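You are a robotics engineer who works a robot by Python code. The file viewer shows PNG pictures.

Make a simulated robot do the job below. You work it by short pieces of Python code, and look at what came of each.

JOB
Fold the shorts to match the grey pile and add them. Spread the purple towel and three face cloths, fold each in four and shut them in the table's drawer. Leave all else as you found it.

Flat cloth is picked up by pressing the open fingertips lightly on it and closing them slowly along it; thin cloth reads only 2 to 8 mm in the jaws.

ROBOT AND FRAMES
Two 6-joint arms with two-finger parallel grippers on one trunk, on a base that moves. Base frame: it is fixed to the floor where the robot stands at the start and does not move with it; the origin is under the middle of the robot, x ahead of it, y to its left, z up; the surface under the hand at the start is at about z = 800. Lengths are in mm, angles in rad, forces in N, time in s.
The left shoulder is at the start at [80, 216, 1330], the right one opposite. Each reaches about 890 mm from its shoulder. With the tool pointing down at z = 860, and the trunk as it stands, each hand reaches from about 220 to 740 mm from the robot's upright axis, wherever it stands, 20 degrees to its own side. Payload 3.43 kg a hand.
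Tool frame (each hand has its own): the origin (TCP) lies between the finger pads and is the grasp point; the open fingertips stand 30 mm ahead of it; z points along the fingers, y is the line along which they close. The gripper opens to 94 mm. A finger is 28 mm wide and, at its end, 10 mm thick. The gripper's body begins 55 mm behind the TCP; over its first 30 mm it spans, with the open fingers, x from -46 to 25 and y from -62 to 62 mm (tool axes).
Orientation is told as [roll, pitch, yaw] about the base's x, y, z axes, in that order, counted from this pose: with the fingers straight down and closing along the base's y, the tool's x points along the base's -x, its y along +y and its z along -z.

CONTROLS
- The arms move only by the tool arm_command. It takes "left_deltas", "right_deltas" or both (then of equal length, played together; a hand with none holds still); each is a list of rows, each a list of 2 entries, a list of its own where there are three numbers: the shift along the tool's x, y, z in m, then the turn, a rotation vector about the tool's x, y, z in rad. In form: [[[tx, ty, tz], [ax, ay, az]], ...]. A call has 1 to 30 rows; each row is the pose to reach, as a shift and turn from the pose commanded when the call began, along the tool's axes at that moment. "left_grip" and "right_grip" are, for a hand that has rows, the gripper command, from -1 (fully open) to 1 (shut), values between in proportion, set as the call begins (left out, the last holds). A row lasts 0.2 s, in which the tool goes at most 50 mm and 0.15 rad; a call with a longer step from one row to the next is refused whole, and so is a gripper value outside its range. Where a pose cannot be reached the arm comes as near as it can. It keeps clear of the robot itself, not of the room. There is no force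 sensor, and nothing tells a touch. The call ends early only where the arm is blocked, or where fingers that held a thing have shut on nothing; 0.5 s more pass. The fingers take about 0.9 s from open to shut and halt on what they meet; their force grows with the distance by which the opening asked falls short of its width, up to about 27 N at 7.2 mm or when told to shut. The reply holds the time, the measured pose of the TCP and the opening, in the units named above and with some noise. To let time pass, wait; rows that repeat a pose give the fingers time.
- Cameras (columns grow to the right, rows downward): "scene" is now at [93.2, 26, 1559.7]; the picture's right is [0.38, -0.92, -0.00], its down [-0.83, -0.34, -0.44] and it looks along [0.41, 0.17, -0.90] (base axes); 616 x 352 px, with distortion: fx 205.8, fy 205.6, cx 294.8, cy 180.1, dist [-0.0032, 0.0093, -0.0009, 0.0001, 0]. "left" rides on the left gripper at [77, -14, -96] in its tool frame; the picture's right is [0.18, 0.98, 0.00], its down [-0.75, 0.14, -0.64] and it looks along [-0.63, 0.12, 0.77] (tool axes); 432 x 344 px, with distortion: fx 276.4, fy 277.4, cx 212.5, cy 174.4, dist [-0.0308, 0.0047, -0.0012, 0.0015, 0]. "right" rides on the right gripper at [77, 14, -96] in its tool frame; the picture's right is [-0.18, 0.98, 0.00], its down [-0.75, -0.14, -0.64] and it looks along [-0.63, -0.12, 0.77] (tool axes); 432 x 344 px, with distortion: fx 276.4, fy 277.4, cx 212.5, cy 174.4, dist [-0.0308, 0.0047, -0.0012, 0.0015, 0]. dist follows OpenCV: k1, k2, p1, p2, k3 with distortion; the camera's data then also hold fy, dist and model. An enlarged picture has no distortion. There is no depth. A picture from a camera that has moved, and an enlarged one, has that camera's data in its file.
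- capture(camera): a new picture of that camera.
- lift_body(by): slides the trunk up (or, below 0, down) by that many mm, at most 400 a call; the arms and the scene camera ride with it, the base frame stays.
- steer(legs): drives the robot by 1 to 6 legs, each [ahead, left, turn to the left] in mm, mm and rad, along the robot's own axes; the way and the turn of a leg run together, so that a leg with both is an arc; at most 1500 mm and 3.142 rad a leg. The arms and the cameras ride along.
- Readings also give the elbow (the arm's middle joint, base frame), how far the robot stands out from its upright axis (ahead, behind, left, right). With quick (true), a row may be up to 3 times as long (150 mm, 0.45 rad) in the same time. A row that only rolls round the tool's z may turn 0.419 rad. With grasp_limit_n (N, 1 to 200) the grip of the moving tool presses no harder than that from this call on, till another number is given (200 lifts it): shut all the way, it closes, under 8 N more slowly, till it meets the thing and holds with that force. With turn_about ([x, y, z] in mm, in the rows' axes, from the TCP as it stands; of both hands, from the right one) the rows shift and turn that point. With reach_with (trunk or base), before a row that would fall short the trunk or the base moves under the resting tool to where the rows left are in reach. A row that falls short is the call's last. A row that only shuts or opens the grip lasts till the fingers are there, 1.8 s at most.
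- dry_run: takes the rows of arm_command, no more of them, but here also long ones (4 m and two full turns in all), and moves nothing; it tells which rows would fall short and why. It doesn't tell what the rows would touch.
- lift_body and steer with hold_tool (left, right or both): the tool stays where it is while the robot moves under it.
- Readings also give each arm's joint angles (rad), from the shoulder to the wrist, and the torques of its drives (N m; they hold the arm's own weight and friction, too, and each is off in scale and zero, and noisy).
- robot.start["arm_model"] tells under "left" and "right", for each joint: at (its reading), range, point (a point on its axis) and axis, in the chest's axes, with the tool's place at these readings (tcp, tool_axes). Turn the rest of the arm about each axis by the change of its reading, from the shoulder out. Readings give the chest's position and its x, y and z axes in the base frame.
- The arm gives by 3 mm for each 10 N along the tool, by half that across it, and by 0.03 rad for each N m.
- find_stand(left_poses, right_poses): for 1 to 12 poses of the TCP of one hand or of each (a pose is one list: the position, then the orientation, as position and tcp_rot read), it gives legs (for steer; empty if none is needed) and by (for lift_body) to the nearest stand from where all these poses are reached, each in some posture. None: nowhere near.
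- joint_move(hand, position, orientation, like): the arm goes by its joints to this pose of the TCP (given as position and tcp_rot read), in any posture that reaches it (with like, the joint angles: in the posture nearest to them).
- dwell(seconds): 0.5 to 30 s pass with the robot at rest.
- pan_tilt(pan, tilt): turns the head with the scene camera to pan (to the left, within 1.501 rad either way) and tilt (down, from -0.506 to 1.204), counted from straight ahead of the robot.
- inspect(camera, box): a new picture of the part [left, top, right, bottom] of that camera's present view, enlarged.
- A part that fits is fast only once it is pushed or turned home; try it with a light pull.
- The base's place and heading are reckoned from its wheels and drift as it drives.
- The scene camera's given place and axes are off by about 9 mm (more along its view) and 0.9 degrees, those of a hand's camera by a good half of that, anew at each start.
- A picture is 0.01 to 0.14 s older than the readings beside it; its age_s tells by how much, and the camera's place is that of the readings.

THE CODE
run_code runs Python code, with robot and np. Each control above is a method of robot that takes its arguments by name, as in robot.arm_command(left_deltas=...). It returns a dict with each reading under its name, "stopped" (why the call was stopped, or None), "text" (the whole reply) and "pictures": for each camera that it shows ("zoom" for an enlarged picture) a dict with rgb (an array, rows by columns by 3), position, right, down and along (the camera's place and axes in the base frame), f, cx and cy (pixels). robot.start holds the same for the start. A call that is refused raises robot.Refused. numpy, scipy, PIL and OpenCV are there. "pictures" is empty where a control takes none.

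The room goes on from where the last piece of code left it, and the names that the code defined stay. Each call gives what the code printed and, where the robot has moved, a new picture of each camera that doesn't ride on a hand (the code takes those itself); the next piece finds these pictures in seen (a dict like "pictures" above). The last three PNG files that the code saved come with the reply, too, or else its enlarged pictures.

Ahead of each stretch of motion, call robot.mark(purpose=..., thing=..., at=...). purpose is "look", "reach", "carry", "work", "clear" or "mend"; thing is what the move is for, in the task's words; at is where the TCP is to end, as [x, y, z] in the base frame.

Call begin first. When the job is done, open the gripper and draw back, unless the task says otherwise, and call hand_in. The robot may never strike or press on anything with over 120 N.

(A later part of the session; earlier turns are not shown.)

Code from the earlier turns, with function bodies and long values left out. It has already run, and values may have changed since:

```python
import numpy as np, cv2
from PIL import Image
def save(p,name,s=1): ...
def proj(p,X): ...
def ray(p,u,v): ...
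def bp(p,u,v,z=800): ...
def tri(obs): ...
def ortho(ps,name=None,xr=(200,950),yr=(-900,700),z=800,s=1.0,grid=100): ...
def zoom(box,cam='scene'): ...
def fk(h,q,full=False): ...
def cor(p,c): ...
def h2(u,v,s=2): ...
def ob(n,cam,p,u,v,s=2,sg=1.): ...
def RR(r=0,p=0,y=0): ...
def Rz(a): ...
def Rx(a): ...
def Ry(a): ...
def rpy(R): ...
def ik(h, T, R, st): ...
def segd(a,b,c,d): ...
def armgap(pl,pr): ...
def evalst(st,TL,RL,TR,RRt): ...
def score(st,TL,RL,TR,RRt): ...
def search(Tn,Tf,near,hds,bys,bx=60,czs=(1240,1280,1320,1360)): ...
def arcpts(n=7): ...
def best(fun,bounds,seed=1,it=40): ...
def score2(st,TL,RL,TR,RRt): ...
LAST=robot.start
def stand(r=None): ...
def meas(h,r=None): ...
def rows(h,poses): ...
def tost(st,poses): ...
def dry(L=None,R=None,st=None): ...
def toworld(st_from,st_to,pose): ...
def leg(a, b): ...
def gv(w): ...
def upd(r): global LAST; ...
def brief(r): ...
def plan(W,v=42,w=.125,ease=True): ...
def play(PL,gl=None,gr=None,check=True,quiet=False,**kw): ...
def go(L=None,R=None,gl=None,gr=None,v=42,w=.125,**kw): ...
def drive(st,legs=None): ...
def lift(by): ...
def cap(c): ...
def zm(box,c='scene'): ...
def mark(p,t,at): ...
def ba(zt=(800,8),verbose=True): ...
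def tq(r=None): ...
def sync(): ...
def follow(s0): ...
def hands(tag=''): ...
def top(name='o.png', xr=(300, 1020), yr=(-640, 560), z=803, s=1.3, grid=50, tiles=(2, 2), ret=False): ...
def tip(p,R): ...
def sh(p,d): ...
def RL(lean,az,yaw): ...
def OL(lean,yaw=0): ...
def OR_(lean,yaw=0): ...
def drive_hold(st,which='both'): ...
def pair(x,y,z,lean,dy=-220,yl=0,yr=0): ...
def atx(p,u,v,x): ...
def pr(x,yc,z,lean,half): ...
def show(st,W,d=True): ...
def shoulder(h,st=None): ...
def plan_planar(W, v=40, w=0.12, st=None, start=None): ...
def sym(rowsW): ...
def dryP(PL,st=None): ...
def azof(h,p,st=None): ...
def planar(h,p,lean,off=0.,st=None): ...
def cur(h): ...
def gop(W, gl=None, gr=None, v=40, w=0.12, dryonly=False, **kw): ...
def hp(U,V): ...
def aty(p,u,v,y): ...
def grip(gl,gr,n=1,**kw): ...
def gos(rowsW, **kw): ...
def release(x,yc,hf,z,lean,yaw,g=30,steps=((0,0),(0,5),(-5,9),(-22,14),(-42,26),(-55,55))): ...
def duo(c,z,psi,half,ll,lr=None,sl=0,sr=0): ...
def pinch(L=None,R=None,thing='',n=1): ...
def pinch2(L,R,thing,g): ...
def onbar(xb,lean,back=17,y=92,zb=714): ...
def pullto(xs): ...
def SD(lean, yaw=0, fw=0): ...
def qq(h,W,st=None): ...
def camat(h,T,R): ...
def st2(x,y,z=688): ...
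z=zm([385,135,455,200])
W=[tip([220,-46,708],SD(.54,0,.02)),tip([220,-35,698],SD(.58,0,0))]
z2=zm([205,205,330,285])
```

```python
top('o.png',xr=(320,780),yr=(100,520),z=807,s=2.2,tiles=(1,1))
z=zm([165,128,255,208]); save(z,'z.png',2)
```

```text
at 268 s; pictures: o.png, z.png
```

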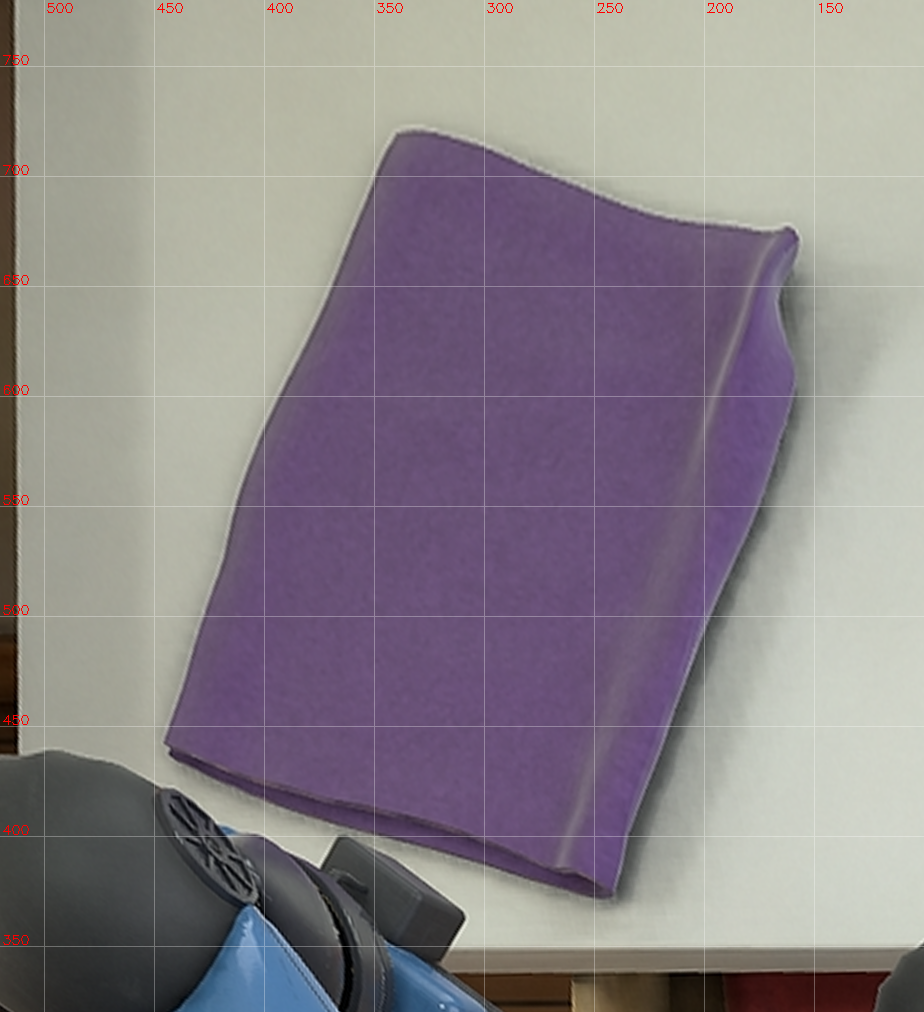

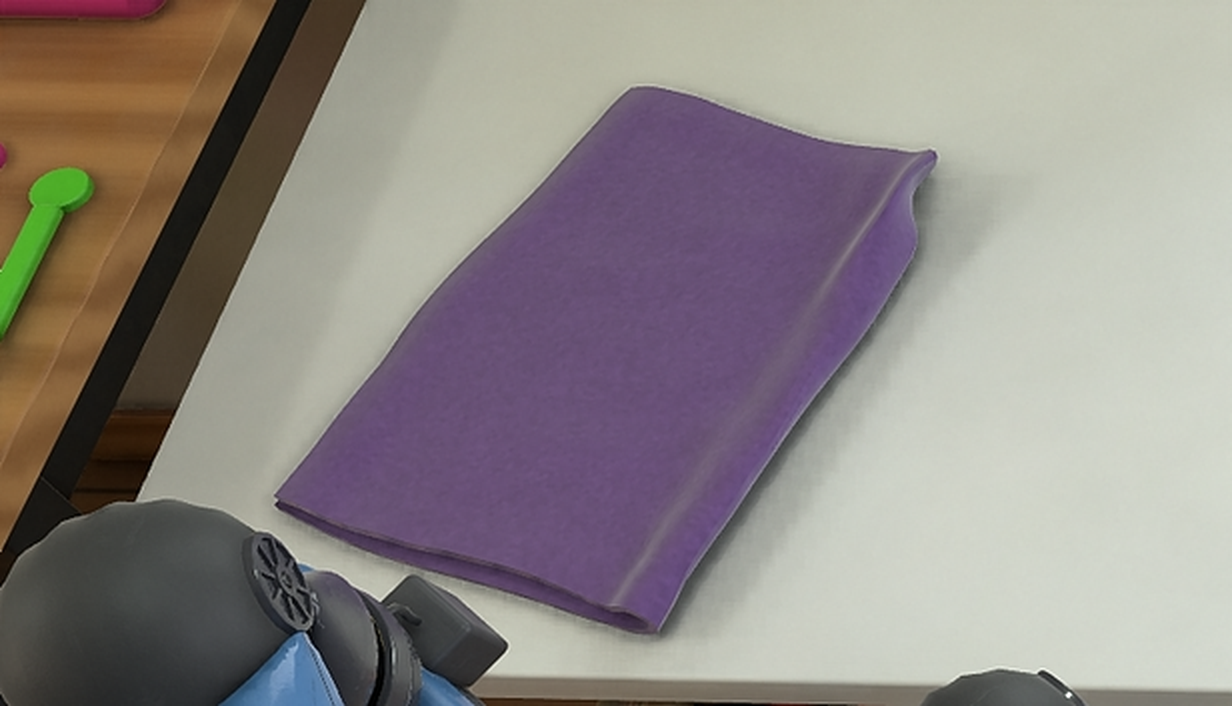

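```python
def TW(c,z,psi,l,s=.12,half=72): return duo(c,z,psi,half,l,l,s,s)
def towpath(cy=146):
    return [TW((550,302),807.3,-.33,0),TW((540,298),870,-.32,.05),TW((515,283),950,-.28,.22),TW((420,195),935,-.08,.42),TW((330,cy+5),880,0,.45),TW((260,cy),815,0,.35),TW((220,cy),772,0,.3),TW((185,cy),730,0,.2),TW((163,cy),702,0,.05)]
P=towpath()
for a,b in P[:1]: print(a[1].round(2),b[1].round(2))
for st in [(-95,172,0,1330),(-110,172,0,1330),(-115,180,.1,1330),(-115,180,0,1300),(-120,170,.12,1310)]:
    print(st); show(st,P,d=False)
```

```text
[[ 0.32  0.95 -0.04]
 [ 0.94 -0.32 -0.11]
 [-0.12 -0.   -0.99]] [[-0.32 -0.95  0.04]
 [-0.94  0.32  0.11]
 [-0.12  0.   -0.99]]
(-95, 172, 0, 1330)
    [573. 370. 807.] [0.48, 0.56, 19.36, 27.21, 20.94, 1089.12]
    [563. 366. 870.] [0.24, 0.33, 64.64, 69.43, 20.94, 1067.79]
    [535. 352. 950.] [0.06, 0.13, 152.12, 146.04, 20.94, 1039.95]
    [426. 267. 935.] [0.19, 0.19, 280.9, 276.86, 20.94, 976.75]
    [330. 223. 880.] [0.34, 0.29, 314.74, 328.13, 20.94, 966.14]
    [260. 218. 815.] [0.39, 0.33, 301.32, 317.37, 20.94, 973.11]
    [220. 218. 772.] [0.45, 0.4, 282.99, 298.27, 20.94, 980.04]
    [185. 218. 730.] [0.55, 0.5, 256.82, 271.13, 20.94, 982.66]
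    [163. 218. 702.] [0.58, 0.59, 231.58, 245.06, 20.94, 979.2]
(-110, 172, 0, 1330)
    [573. 370. 807.] [0.44, 0.6, 5.84, 14.98, 20.94, 1110.97]
    [563. 366. 870.] [0.28, 0.37, 50.67, 56.86, 20.94, 1080.35]
    [535. 352. 950.] [0.09, 0.16, 137.74, 133.32, 20.94, 1048.66]
    [426. 267. 935.] [0.2, 0.2, 267.85, 264.5, 20.94, 980.12]
    [330. 223. 880.] [0.38, 0.33, 304.65, 317.67, 20.94, 965.82]
    [260. 218. 815.] [0.42, 0.36, 293.44, 309.14, 20.94, 970.76]
    [220. 218. 772.] [0.48, 0.42, 276.53, 291.56, 20.94, 976.85]
    [185. 218. 730.] [0.57, 0.52, 251.18, 265.3, 20.94, 979.37]
    [163. 218. 702.] [0.57, 0.57, 225.84, 239.15, 20.94, 976.26]
(-115, 180, 0.1, 1330)
    [573. 370. 807.] 0
    [563. 366. 870.] [0.39, 0.31, 25.52, 77.12, 20.94, 1060.8]
    [535. 352. 950.] [0.15, 0.12, 111.8, 154.53, 20.94, 1038.55]
    [426. 267. 935.] [0.23, 0.19, 240.99, 283.61, 20.94, 976.1]
    [330. 223. 880.] [0.38, 0.28, 280.41, 333.06, 20.94, 966.92]
    [260. 218. 815.] [0.47, 0.32, 272.85, 321.76, 20.94, 966.92]
    [220. 218. 772.] [0.54, 0.38, 258.59, 302.36, 20.94, 970.49]
    [185. 218. 730.] [0.6, 0.48, 235.0, 274.91, 20.94, 972.33]
    [163. 218. 702.] [0.55, 0.58, 209.81, 248.65, 20.94, 970.29]
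(-115, 180, 0, 1300)
    [573. 370. 807.] [0.47, 0.51, 13.59, 26.26, 20.94, 1074.67]
    [563. 366. 870.] [0.22, 0.29, 56.16, 66.03, 20.94, 1054.63]
    [535. 352. 950.] [0.03, 0.09, 140.54, 140.11, 20.94, 1030.45]
    [426. 267. 935.] [0.12, 0.11, 273.88, 275.19, 20.94, 956.89]
    [330. 223. 880.] [0.28, 0.27, 316.27, 334.98, 20.94, 935.82]
    [260. 218. 815.] [0.36, 0.28, 309.71, 331.34, 20.94, 938.35]
    [220. 218. 772.] [0.41, 0.33, 295.49, 316.28, 20.94, 943.97]
    [185. 218. 730.] [0.49, 0.42, 271.77, 291.3, 20.94, 947.11]
    [163. 218. 702.] [0.47, 0.48, 246.71, 265.07, 20.94, 944.79]
(-120, 170, 0.12, 1310)
    [573. 370. 807.] 0
    [563. 366. 870.] [0.37, 0.27, 23.22, 80.46, 20.94, 1046.68]
    [535. 352. 950.] [0.13, 0.07, 107.71, 155.71, 20.94, 1026.65]
    [426. 267. 935.] [0.18, 0.13, 242.27, 288.89, 20.94, 959.99]
    [330. 223. 880.] [0.32, 0.24, 288.35, 343.92, 20.94, 946.88]
    [260. 218. 815.] [0.41, 0.27, 284.68, 335.71, 20.94, 946.36]
    [220. 218. 772.] [0.49, 0.33, 272.58, 317.78, 20.94, 949.75]
    [185. 218. 730.] [0.53, 0.42, 250.17, 291.13, 20.94, 951.97]
    [163. 218. 702.] [0.48, 0.52, 224.92, 264.96, 20.94, 950.15]
at 268 s; pictures: none, as the robot has not moved
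```

```python
ST=(-104,174,0,1329.7)
s0=stand()
HV=TW((530,298),872,-.33,.06,half=74)
H0=tost(ST,list(HV))
print([ (p[0]+29*p[1][:,2]).round() for p in H0])
WL=[tip([345,235,878],Ry(-.3)@RR(0,0,-1.05)),tip([440,165,882],Ry(-.2)@RR(0,0,-1.5)),H0[0]]
WR=[tip([255,-35,835],Ry(-.25)@RR(0,0,.35)),tip([350,-65,878],Ry(-.3)@RR(0,0,.8)),H0[1]]
qq('left',WL); qq('right',WR)
PL=plan({'left':WL,'right':WR}); print(len(PL['left']),dry(PL['left'],PL['right'])[:400])
print(LAST['stands out'])
```

```text
[array([527.,  99., 872.]), array([480., -41., 872.])]
   [345. 235. 878.] (array([ 0.34,  0.05,  0.  ,  2.06,  0.1 , -1.83, -1.36]), np.float64(0.18), array([  2., 135., 970.]), array([ 276.,  235., 1102.]))
   [440. 165. 882.] (array([ 0.1 ,  0.32,  0.  ,  1.73,  0.02, -1.85, -1.6 ]), np.float64(0.15), array([ 97., 132., 997.]), array([ 394.,  165., 1111.]))
   [527.  99. 872.] (array([ 0.02,  0.68,  0.  ,  1.11,  0.14, -1.77, -1.89]), np.float64(0.23), array([ 205.,  122., 1071.]), array([ 523.,  130., 1104.]))
   [255. -35. 835.] (array([-0.84,  0.08,  0.  ,  1.89, -0.19, -1.8 ,  0.44]), np.float64(0.2), array([  -4., -266.,  971.]), array([ 197.,  -35., 1062.]))
   [350. -65. 878.] (array([-0.64,  0.22,  0.  ,  1.84, -0.19, -1.82, -0.22]), np.float64(0.19), array([  44., -245.,  984.]), array([ 281.,  -65., 1102.]))
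   [480. -41. 872.] (array([-0.45,  0.65,  0.  ,  1.17,  0.04, -1.69, -0.78]), np.float64(0.32), array([ 175., -205., 1063.]), array([ 458.,  -63., 1104.]))
13 every row is in reach
[450.0, 390.0, 420.0, 350.0]
at 268 s; pictures: scene
```

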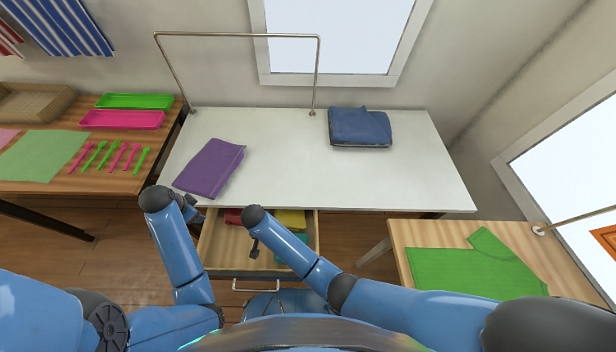

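```python
mark('reach','purple towel',TW((550,302),807.3,-.33,0)[0][0])
play(PL,62,62)
def TW(c,z,psi,l,s=.12,half=74): return duo(c,z,psi,half,l,l,s,s)
P=towpath()
print(dry([p[0] for p in P],[p[1] for p in P],ST)[:500])
z2=zm([205,205,330,285]); save(z2,'z2.png',2)
```

```text
t=270.8 l [527.7 103.6 899.5] rpy[ 0.06 -0.13 -1.9 ] w63.0 err[ 1.1  0.4 -1.2] | r [478.2 -43.8 901.4] rpy[-0.06 -0.12  1.25] w62.0 err[0.5 0.1 0.7] |  stand [-129.2   -100.9      0.009 1329.7  ] 
every row is in reach
at 271 s; pictures: scene, z2.png
```

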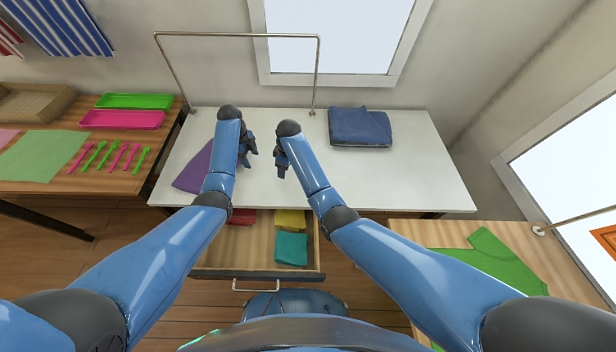

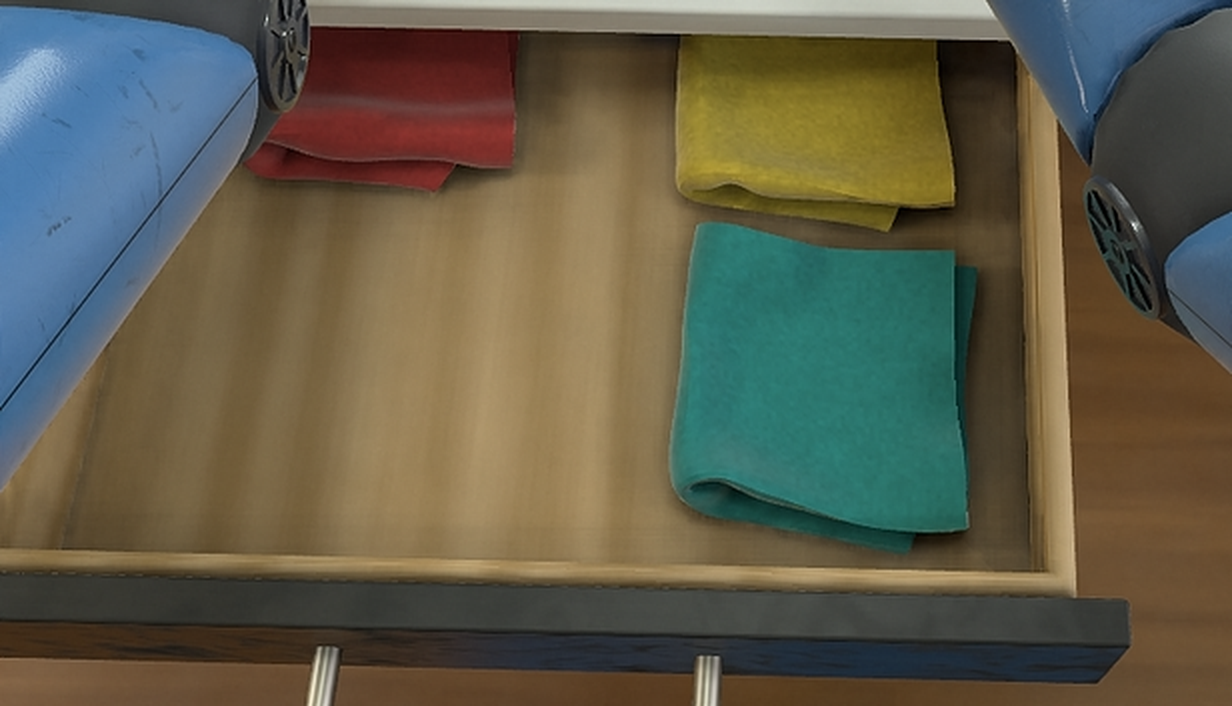

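```python
ST=(-106,178,0,1329.7)
drive(ST); sync()
hands('a')
top('o.png',xr=(60,780),yr=(-220,540),z=807,s=1.5,tiles=(2,2))
```

```text
t=273.4 l [552.2 371.3 899.3] rpy[ 0.06 -0.13 -1.9 ] w63.0 err[ 0.8  0.7 -1.3] | r [501.8 223.7 900.8] rpy[-0.06 -0.12  1.24] w62.0 err[ 0.3 -0.2  0.2] |  stand [-105.8    171.1      0.002 1329.6  ]
at 273 s; pictures: scene, ha.png, o.png
```

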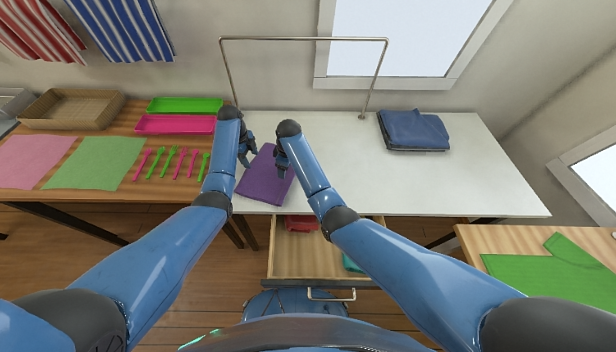

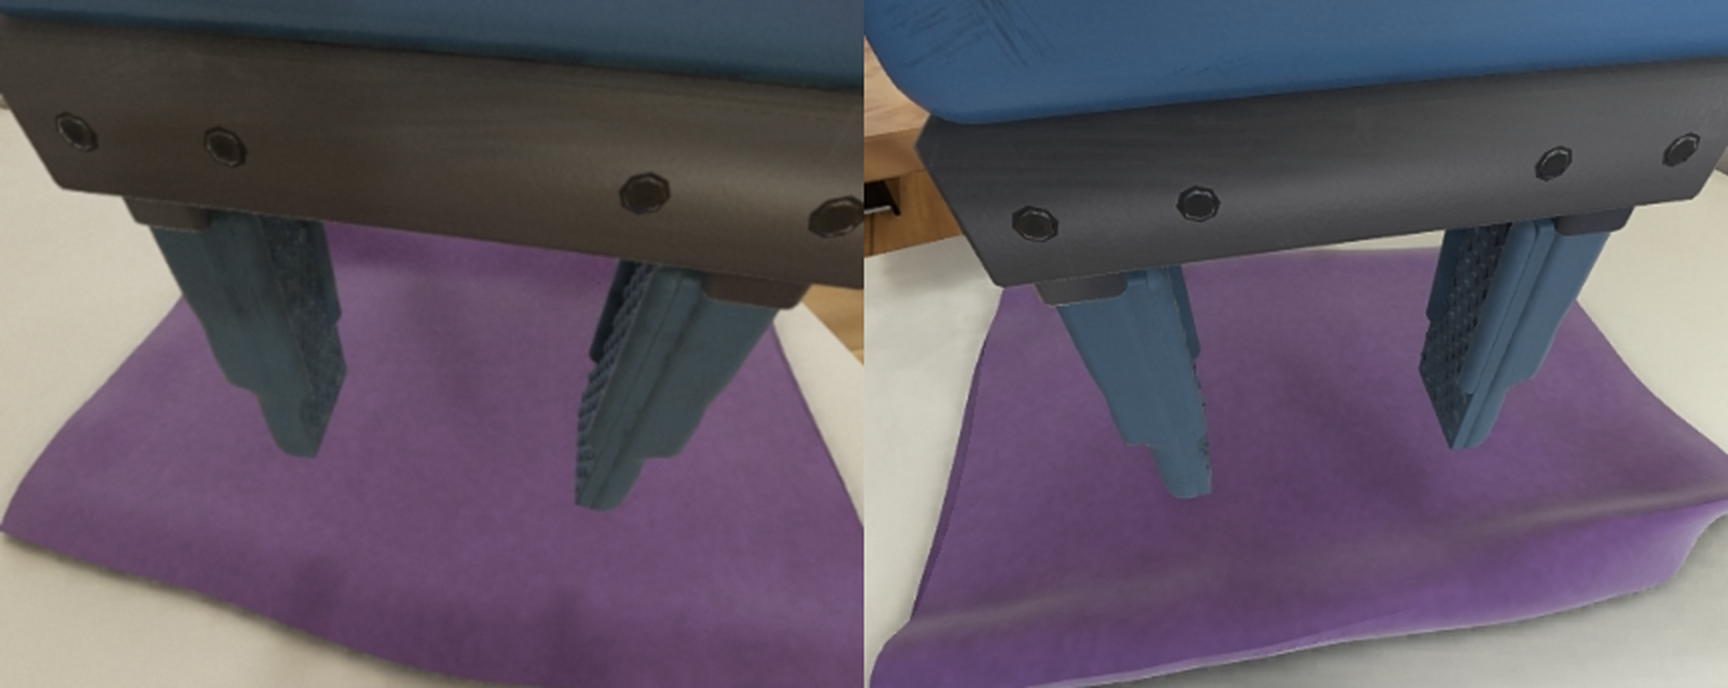

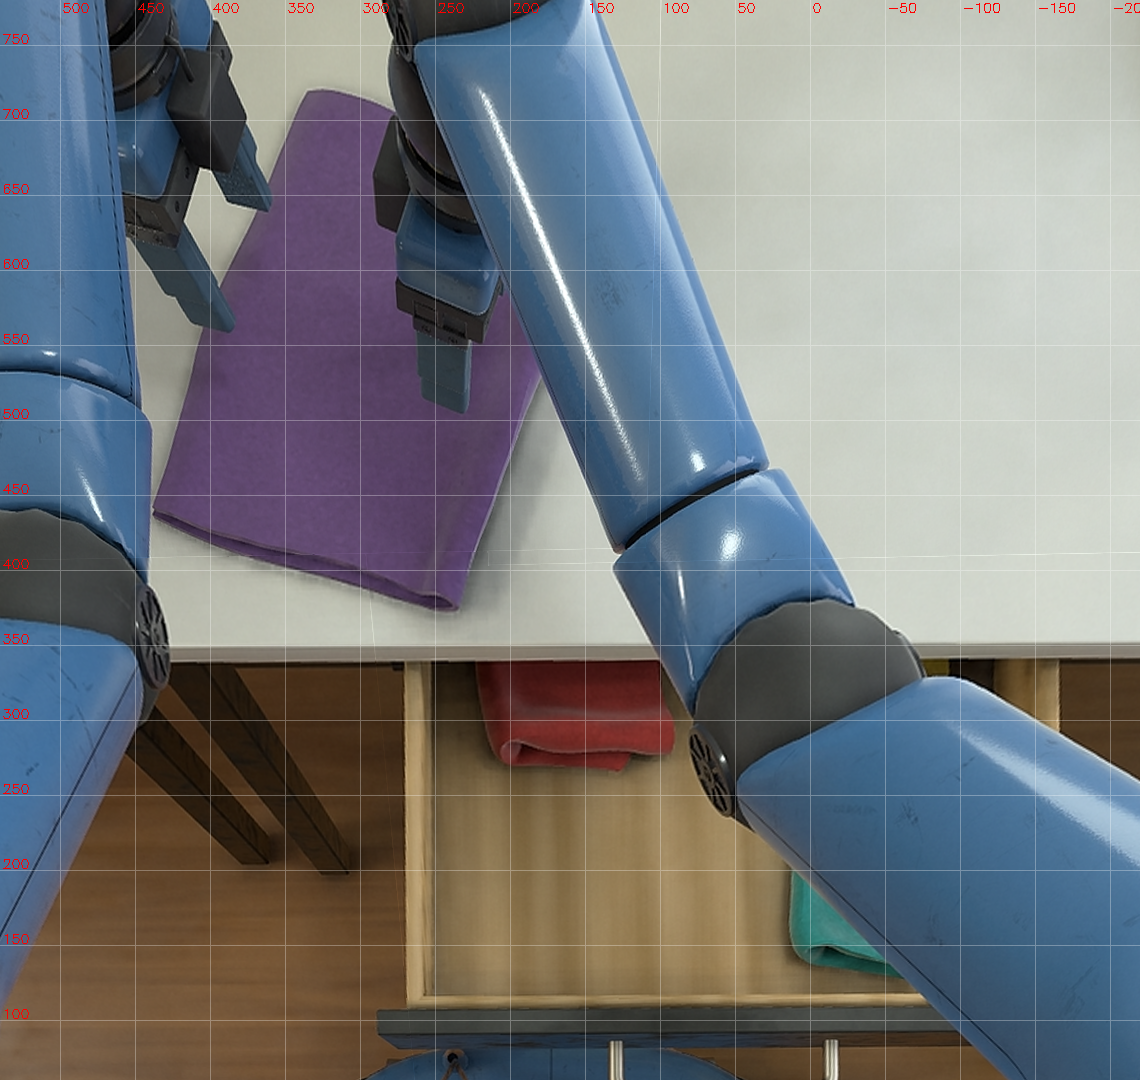

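```python
l=cap('left'); r=cap('right')
ortho([l],'o1.png',xr=(340,760),yr=(100,480),z=806,s=1.8,grid=50)
ortho([r],'o2.png',xr=(340,760),yr=(100,480),z=806,s=1.8,grid=50)
Image.fromarray(np.hstack([np.array(Image.open('o1.png').convert('RGB')),np.array(Image.open('o2.png').convert('RGB'))])).save('o.png')
import os; os.remove('o1.png'); os.remove('o2.png')
```

```text
at 273 s; pictures: o.png
```

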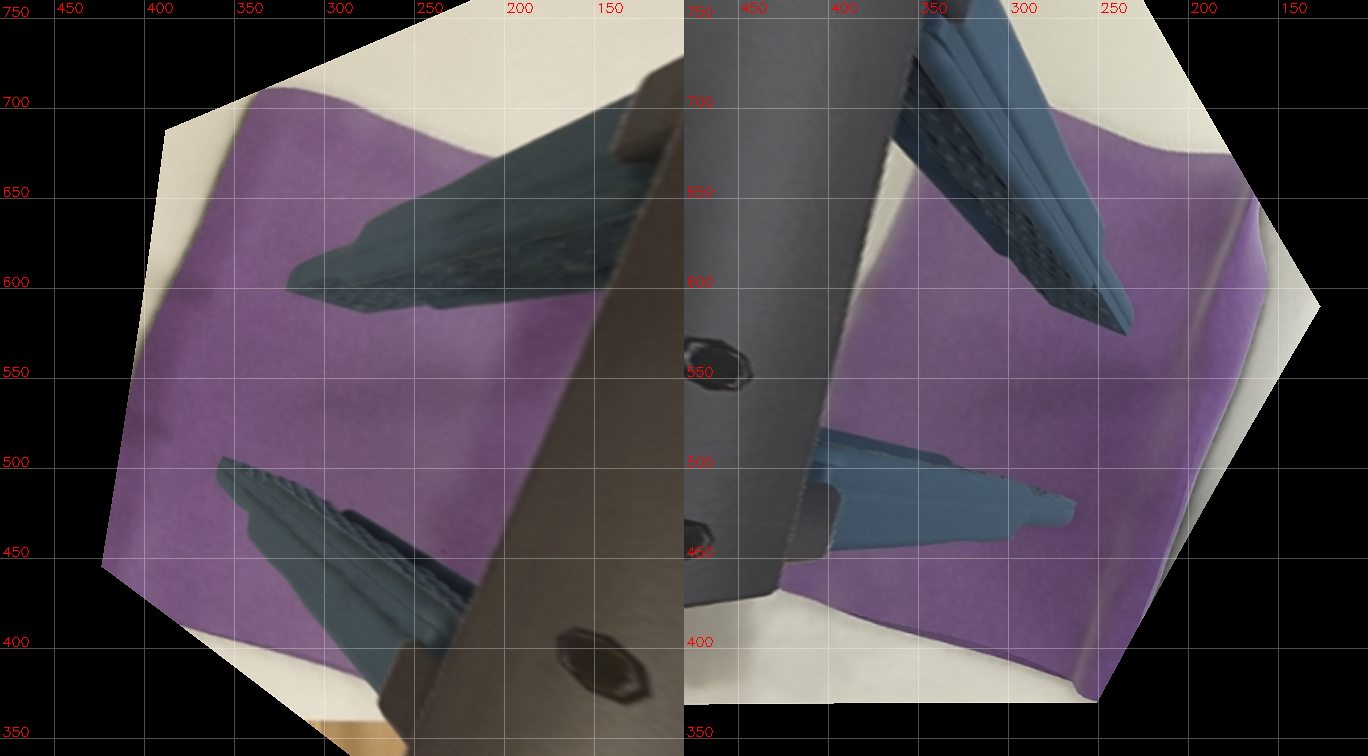

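```python
P0=TW((546.5,295),807.0,-.33,0)
Ph=TW((545,295),832,-.33,.01)
mark('reach','purple towel',P0[0][0])
go([Ph[0],P0[0]],[Ph[1],P0[1]],gl=62,gr=62,v=28)
tq(); hands('a')
```

```text
t=275.0 l [572.  367.  837.6] rpy[ 0.   -0.12 -1.9 ] w59.1 err[ 0.4 -1.3  1.8] | r [521.1 220.9 838.2] rpy[-0.   -0.12  1.24] w62.0 err[-0.3 -0.8  2.4] |  stand [-106.9    170.1      0.002 1329.7  ] 
tq L [-0.57, 19.87, -0.24, 6.06, 0.11, -0.07, 0.05] R [0.2, 17.4, 0.34, 5.7, 0.1, 0.18, -0.14]
at 275 s; pictures: scene, ha.png
```

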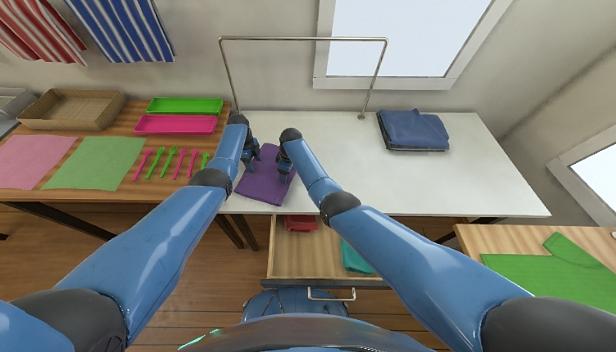

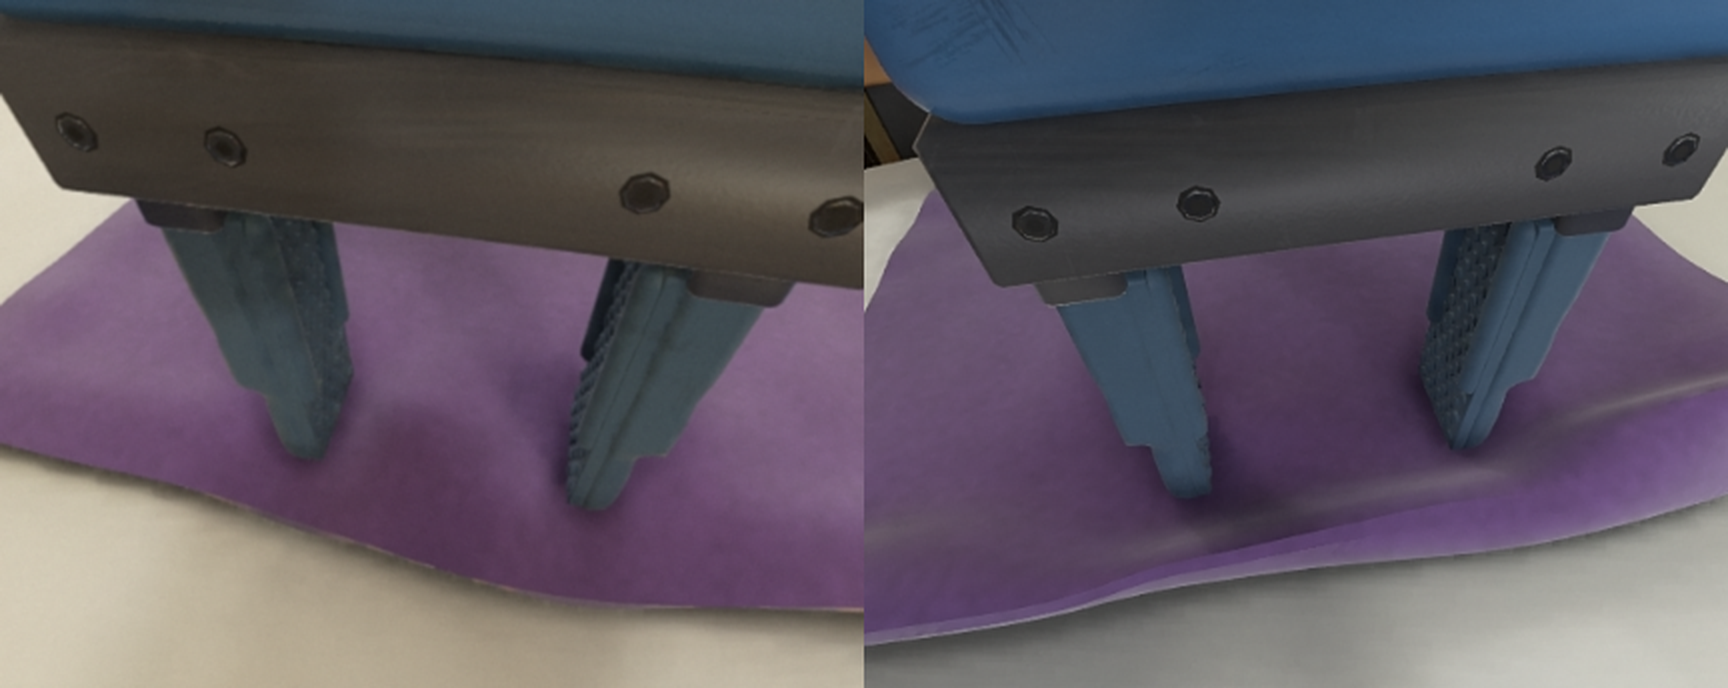

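```python
grip(0,0,n=1,grasp_limit_n=7)
hands('a'); z=zm([225,130,310,212]); save(z,'z.png',2)
```

```text
t=279.2 l [571.  367.1 837.5] rpy[ 0.   -0.11 -1.9 ] w20.3 err[-0.6 -1.2  1.7] | r [521.1 221.3 838.1] rpy[-0.   -0.12  1.24] w15.1 err[-0.3 -0.4  2.3] |  stand [-107.2    170.4      0.002 1329.7  ]
at 279 s; pictures: scene, ha.png, z.png
```

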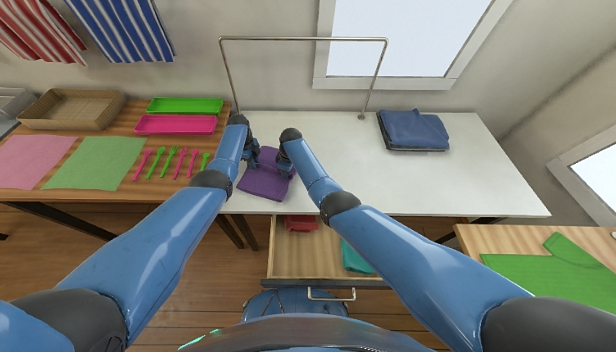

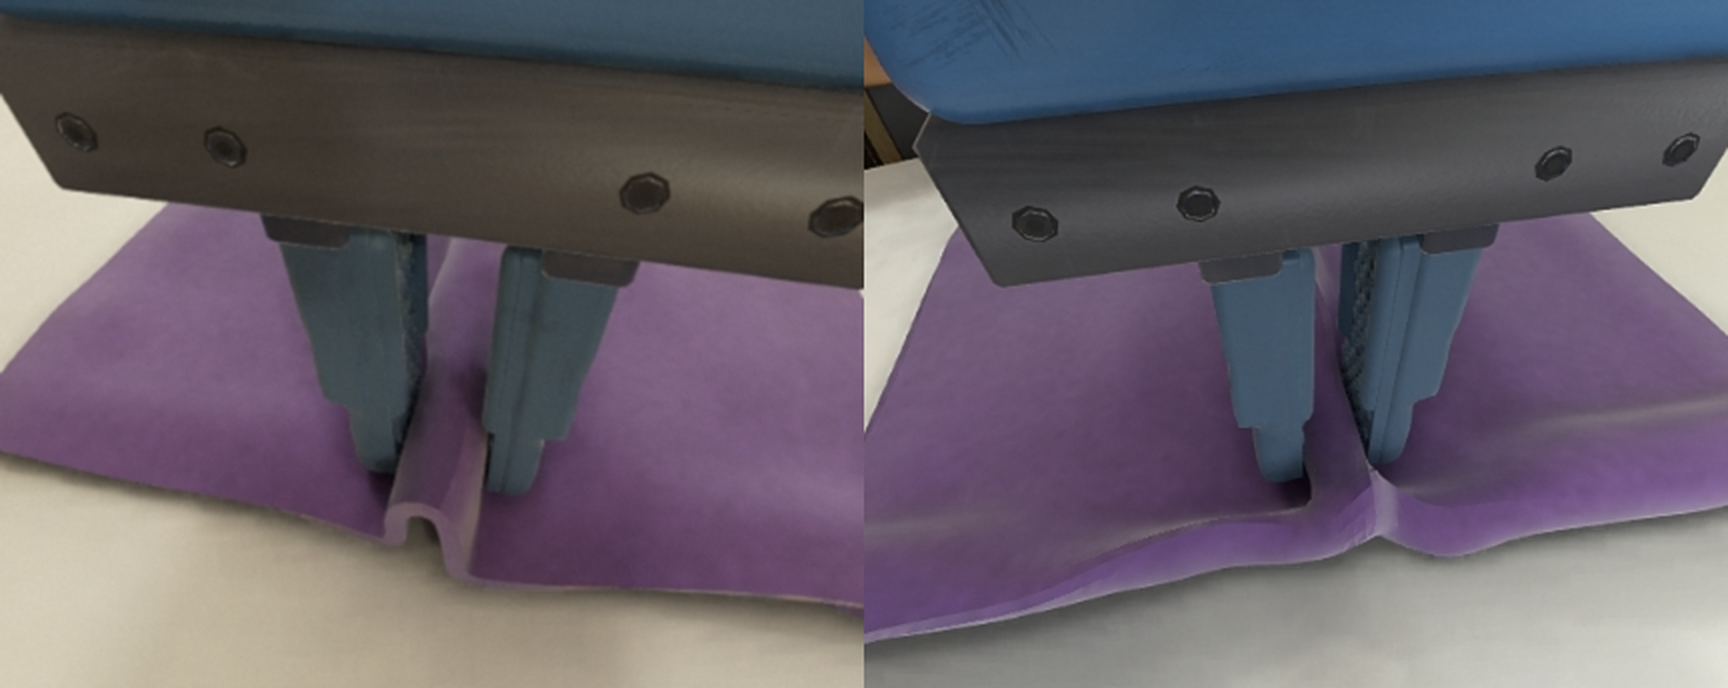

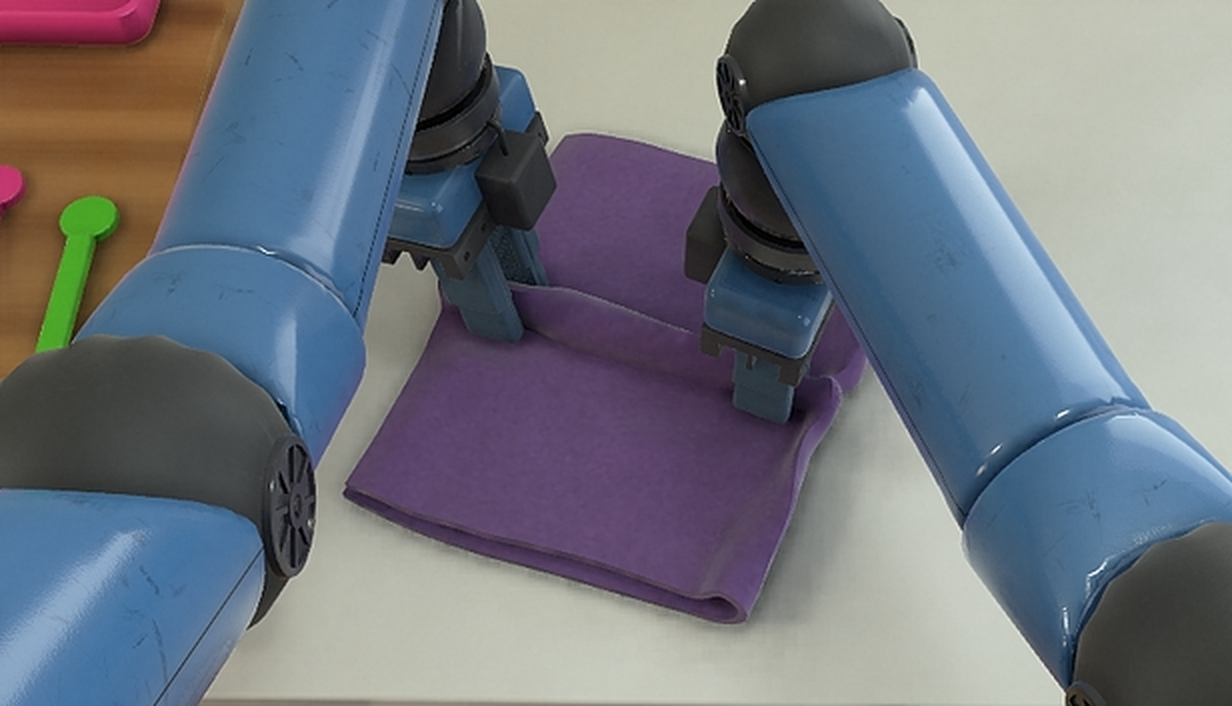

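```python
grip(0,0,n=1,grasp_limit_n=200)
W=[TW((545,294),860,-.33,.03),TW((520,282),948,-.29,.22)]
mark('work','purple towel',W[-1][0][0])
go([w[0] for w in W],[w[1] for w in W],gl=0,gr=0,v=32)
hands('a'); z=zm([215,130,315,215]); save(z,'z.png',2)
top('o.png',xr=(80,420),yr=(-220,320),z=680,s=2,tiles=(1,2))
```

```text
t=280.4 l [571.1 367.  837.7] rpy[-0.   -0.12 -1.91] w14.7 err[-0.5 -1.3  1.9] | r [521.4 221.2 838.1] rpy[ 0.   -0.12  1.24] w11.6 err[ 0.  -0.5  2.3] |  stand [-107.     170.4      0.002 1329.7  ] 
t=282.1 l [535.6 357.4 976.1] rpy[ 0.22 -0.12 -1.89] w14.6 err[-0.5 -0.6  0. ] | r [491.8 208.7 976. ] rpy[-0.22 -0.12  1.31] w10.4 err[-0.  -0.9 -0.1] |  stand [-105.8    170.5      0.002 1329.6  ]
at 284 s; pictures: scene, ha.png, z.png, o.png
```

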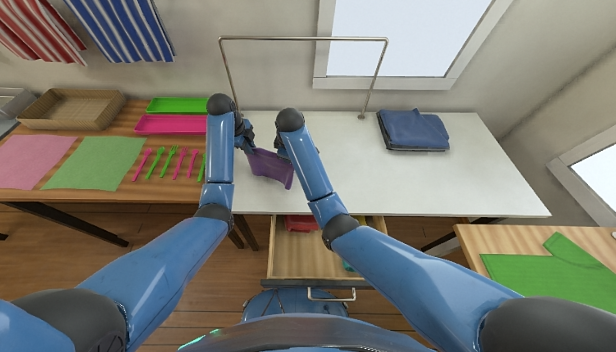

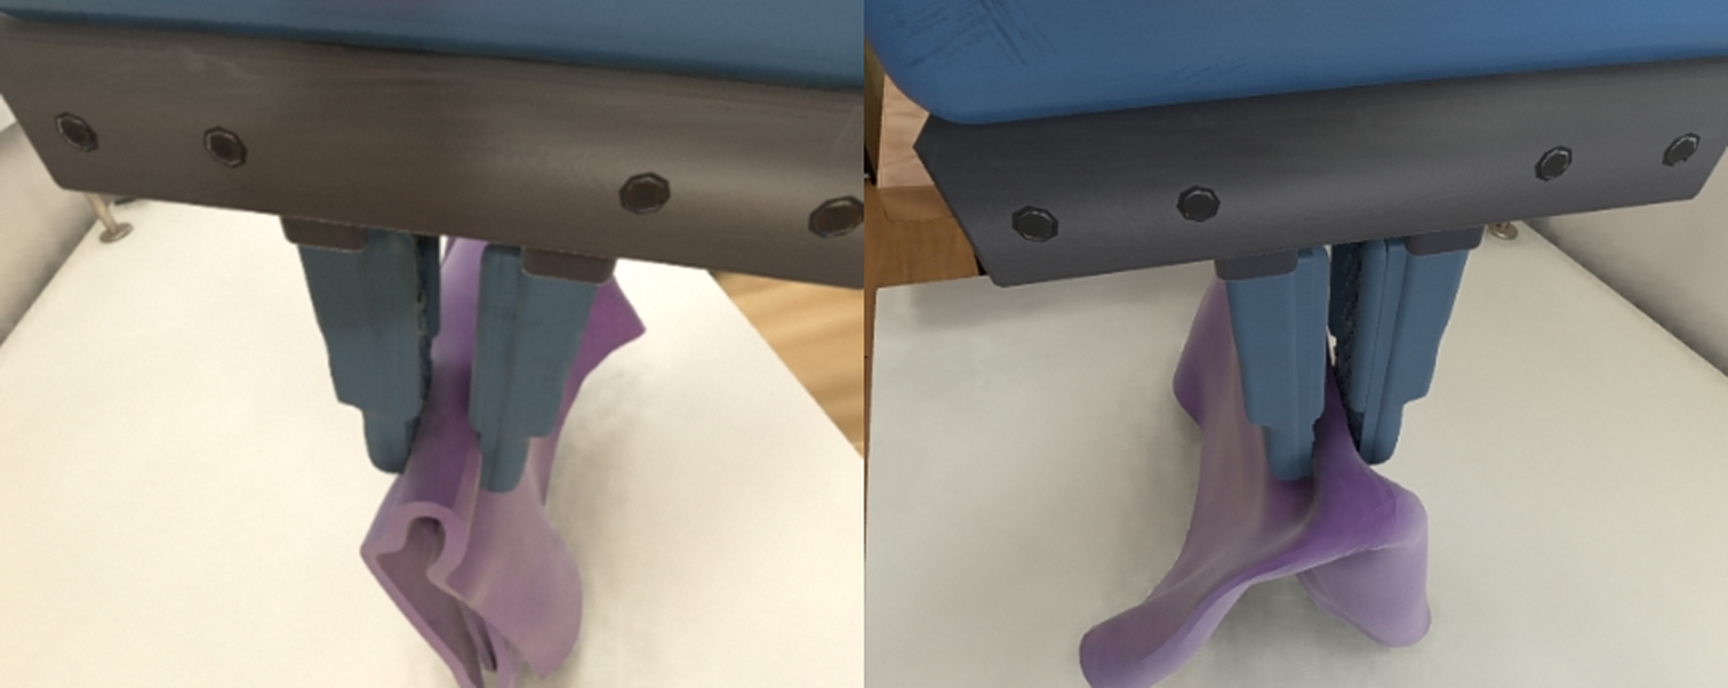

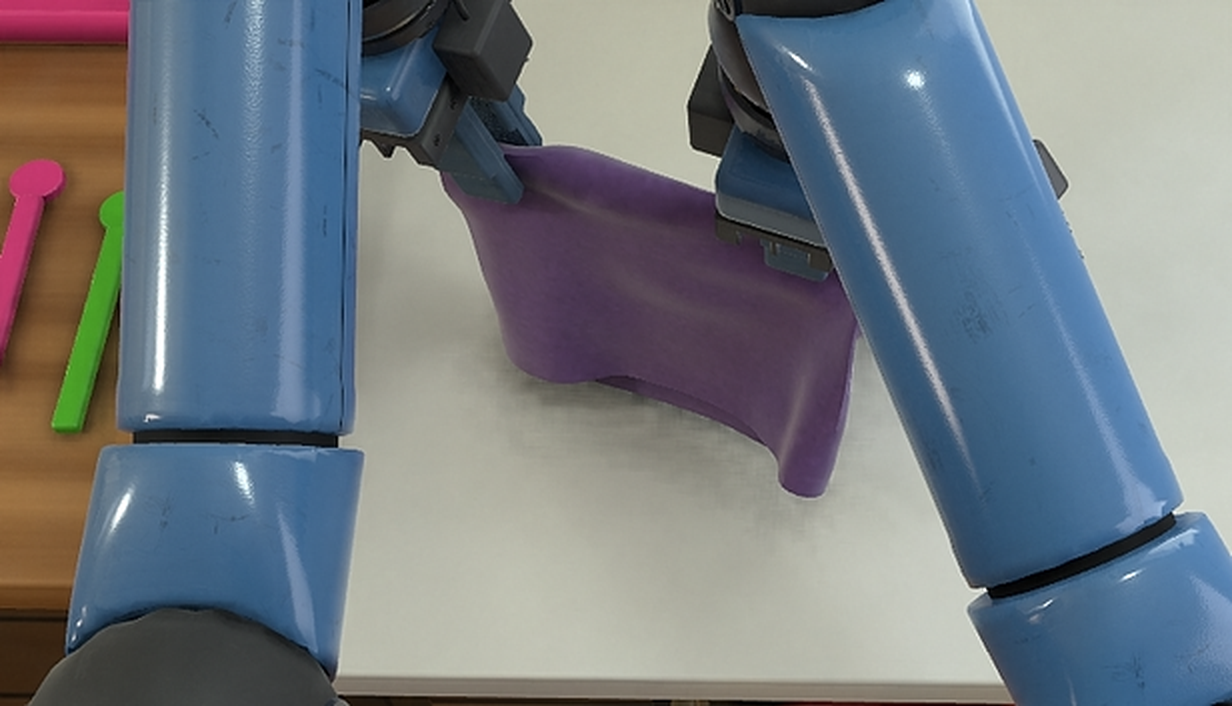

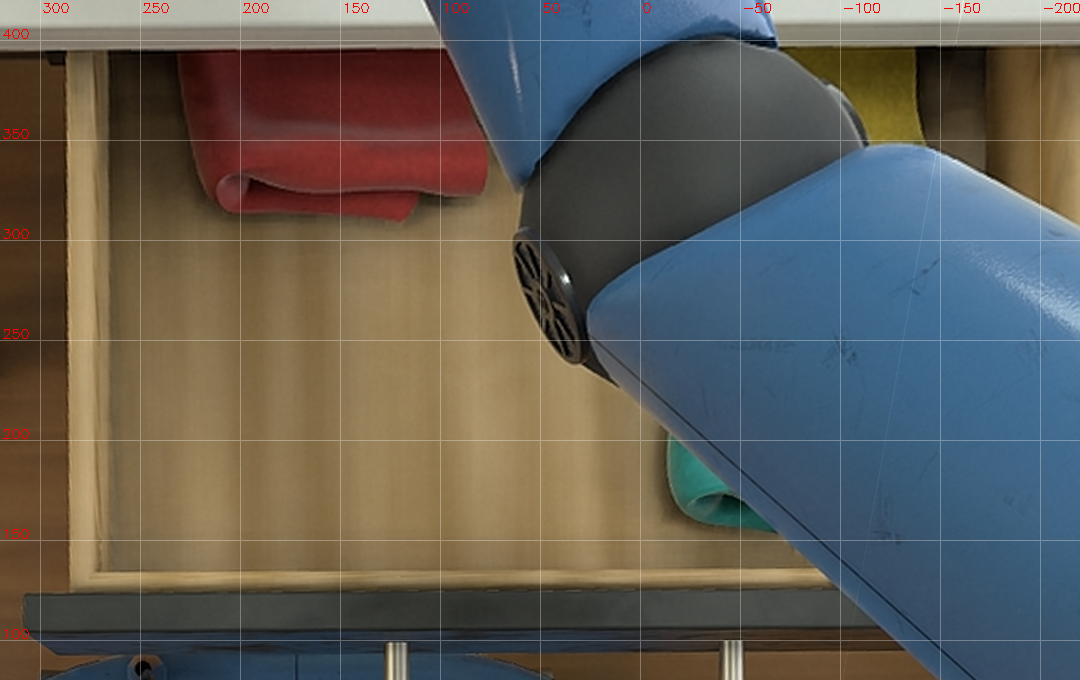

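```python
cy=137
W=[TW((495,238),926,-.18,.42),TW((448,182),896,-.06,.48),TW((375,146),868,0,.48),TW((295,cy),838,0,.43)]
show(stand(),W,d=False)
mark('carry','purple towel',TW((163,cy),702,0,.05)[0][0])
go([w[0] for w in W],[w[1] for w in W],gl=0,gr=0,v=34)
hands('a'); z=zm([265,190,365,280]); save(z,'z.png',2)
```

```text
[508. 311. 926.] [0.29, 0.3, 197.1, 189.98, 24.94, 1001.68]
    [452. 256. 896.] [0.41, 0.41, 236.18, 237.77, 24.94, 976.63]
    [375. 220. 868.] [0.46, 0.45, 270.47, 284.78, 24.94, 965.46]
    [295. 211. 838.] [0.41, 0.33, 295.64, 316.29, 24.94, 967.69]
t=286.4 l [282.6 213.7 864.5] rpy[ 0.44 -0.11 -1.62] w13.9 err[-0.4 -0.8  0.3] | r [282.6  58.9 864.5] rpy[-0.43 -0.11  1.62] w10.2 err[-0.4 -0.6  0.3] |  stand [-106.1    170.4      0.002 1329.7  ]
at 287 s; pictures: scene, ha.png, z.png
```

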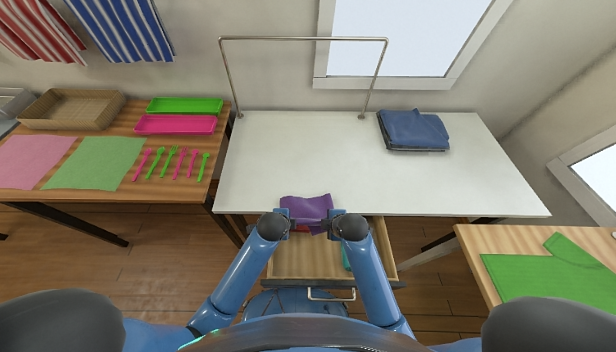

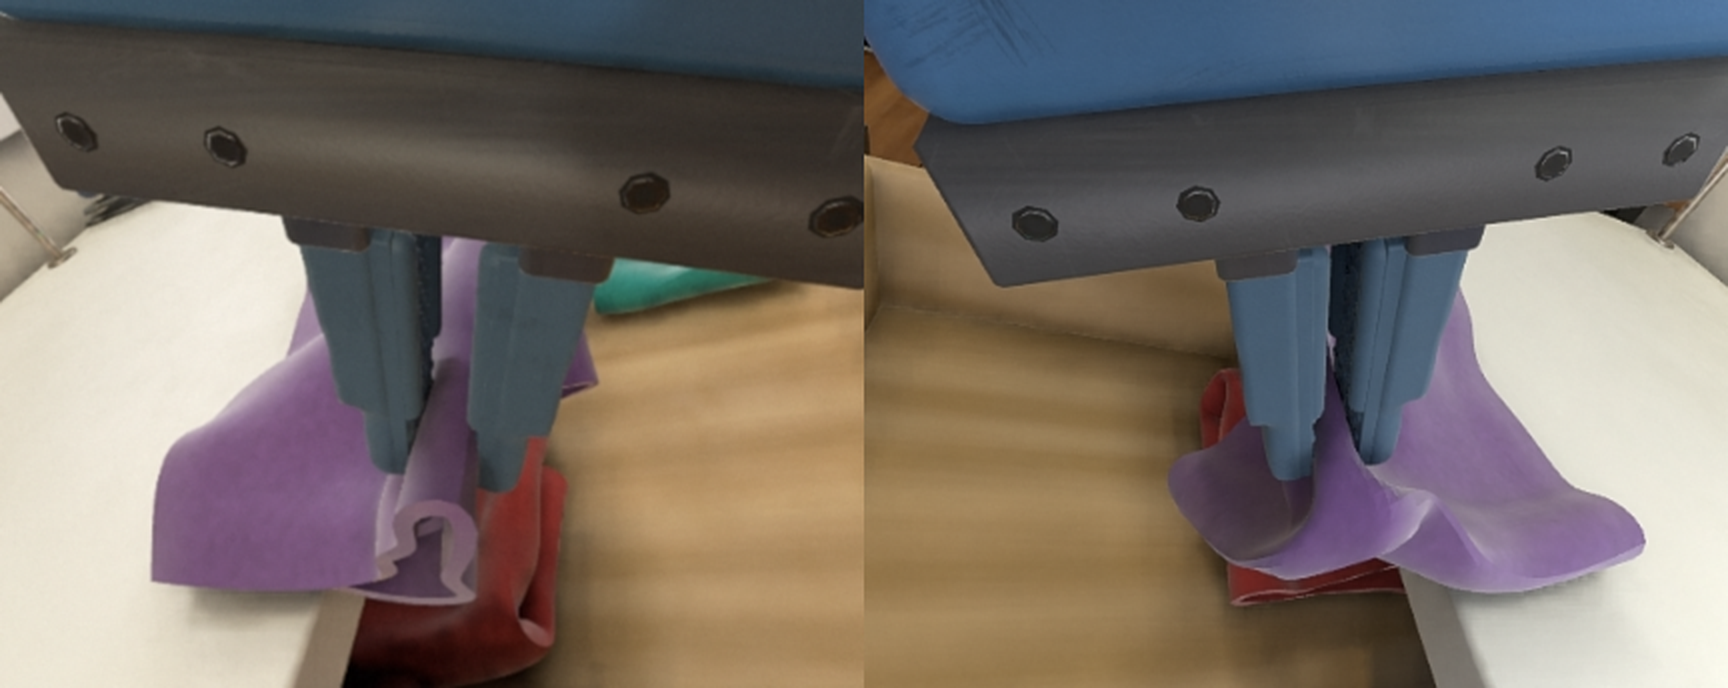

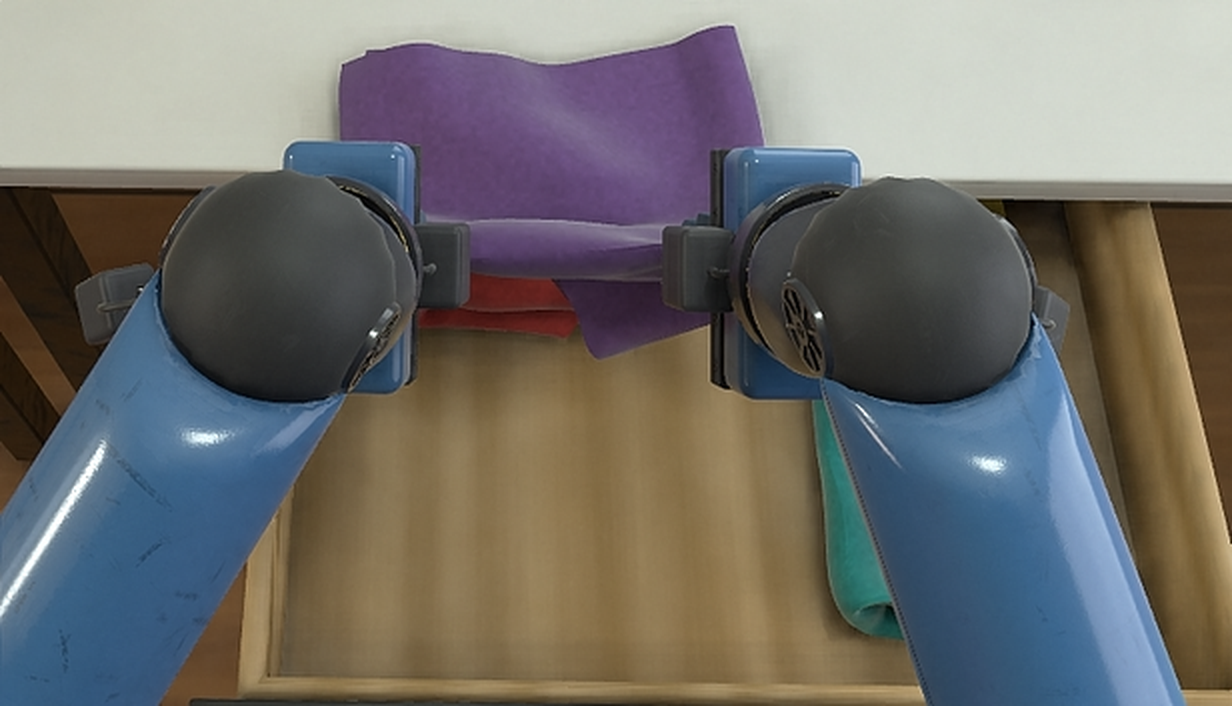

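```python
W=[TW((335,cy),905,0,.58),TW((420,cy),950,0,.8),TW((505,cy),950,0,.98)]
show(stand(),W,d=False)
mark('mend','purple towel',W[-1][0][0])
go([w[0] for w in W],[w[1] for w in W],gl=0,gr=0,v=36)
hands('a'); z=zm([265,140,365,230]); save(z,'z.png',2)
```

```text
[335. 211. 905.] [0.31, 0.23, 323.8, 346.15, 24.94, 965.77]
    [420. 211. 950.] [0.39, 0.32, 299.77, 320.75, 24.94, 965.57]
    [505. 211. 950.] [0.62, 0.55, 237.71, 255.74, 24.94, 968.62]
t=288.7 l [481.8 213.8 966.9] rpy[ 0.98 -0.06 -1.67] w13.4 err[ 0.7 -0.7  0.9] | r [481.4  59.  966.9] rpy[-0.98 -0.07  1.67] w9.5 err[ 0.3 -0.5  0.9] |  stand [-106.     170.3      0.002 1329.7  ]
at 290 s; pictures: scene, ha.png, z.png
```

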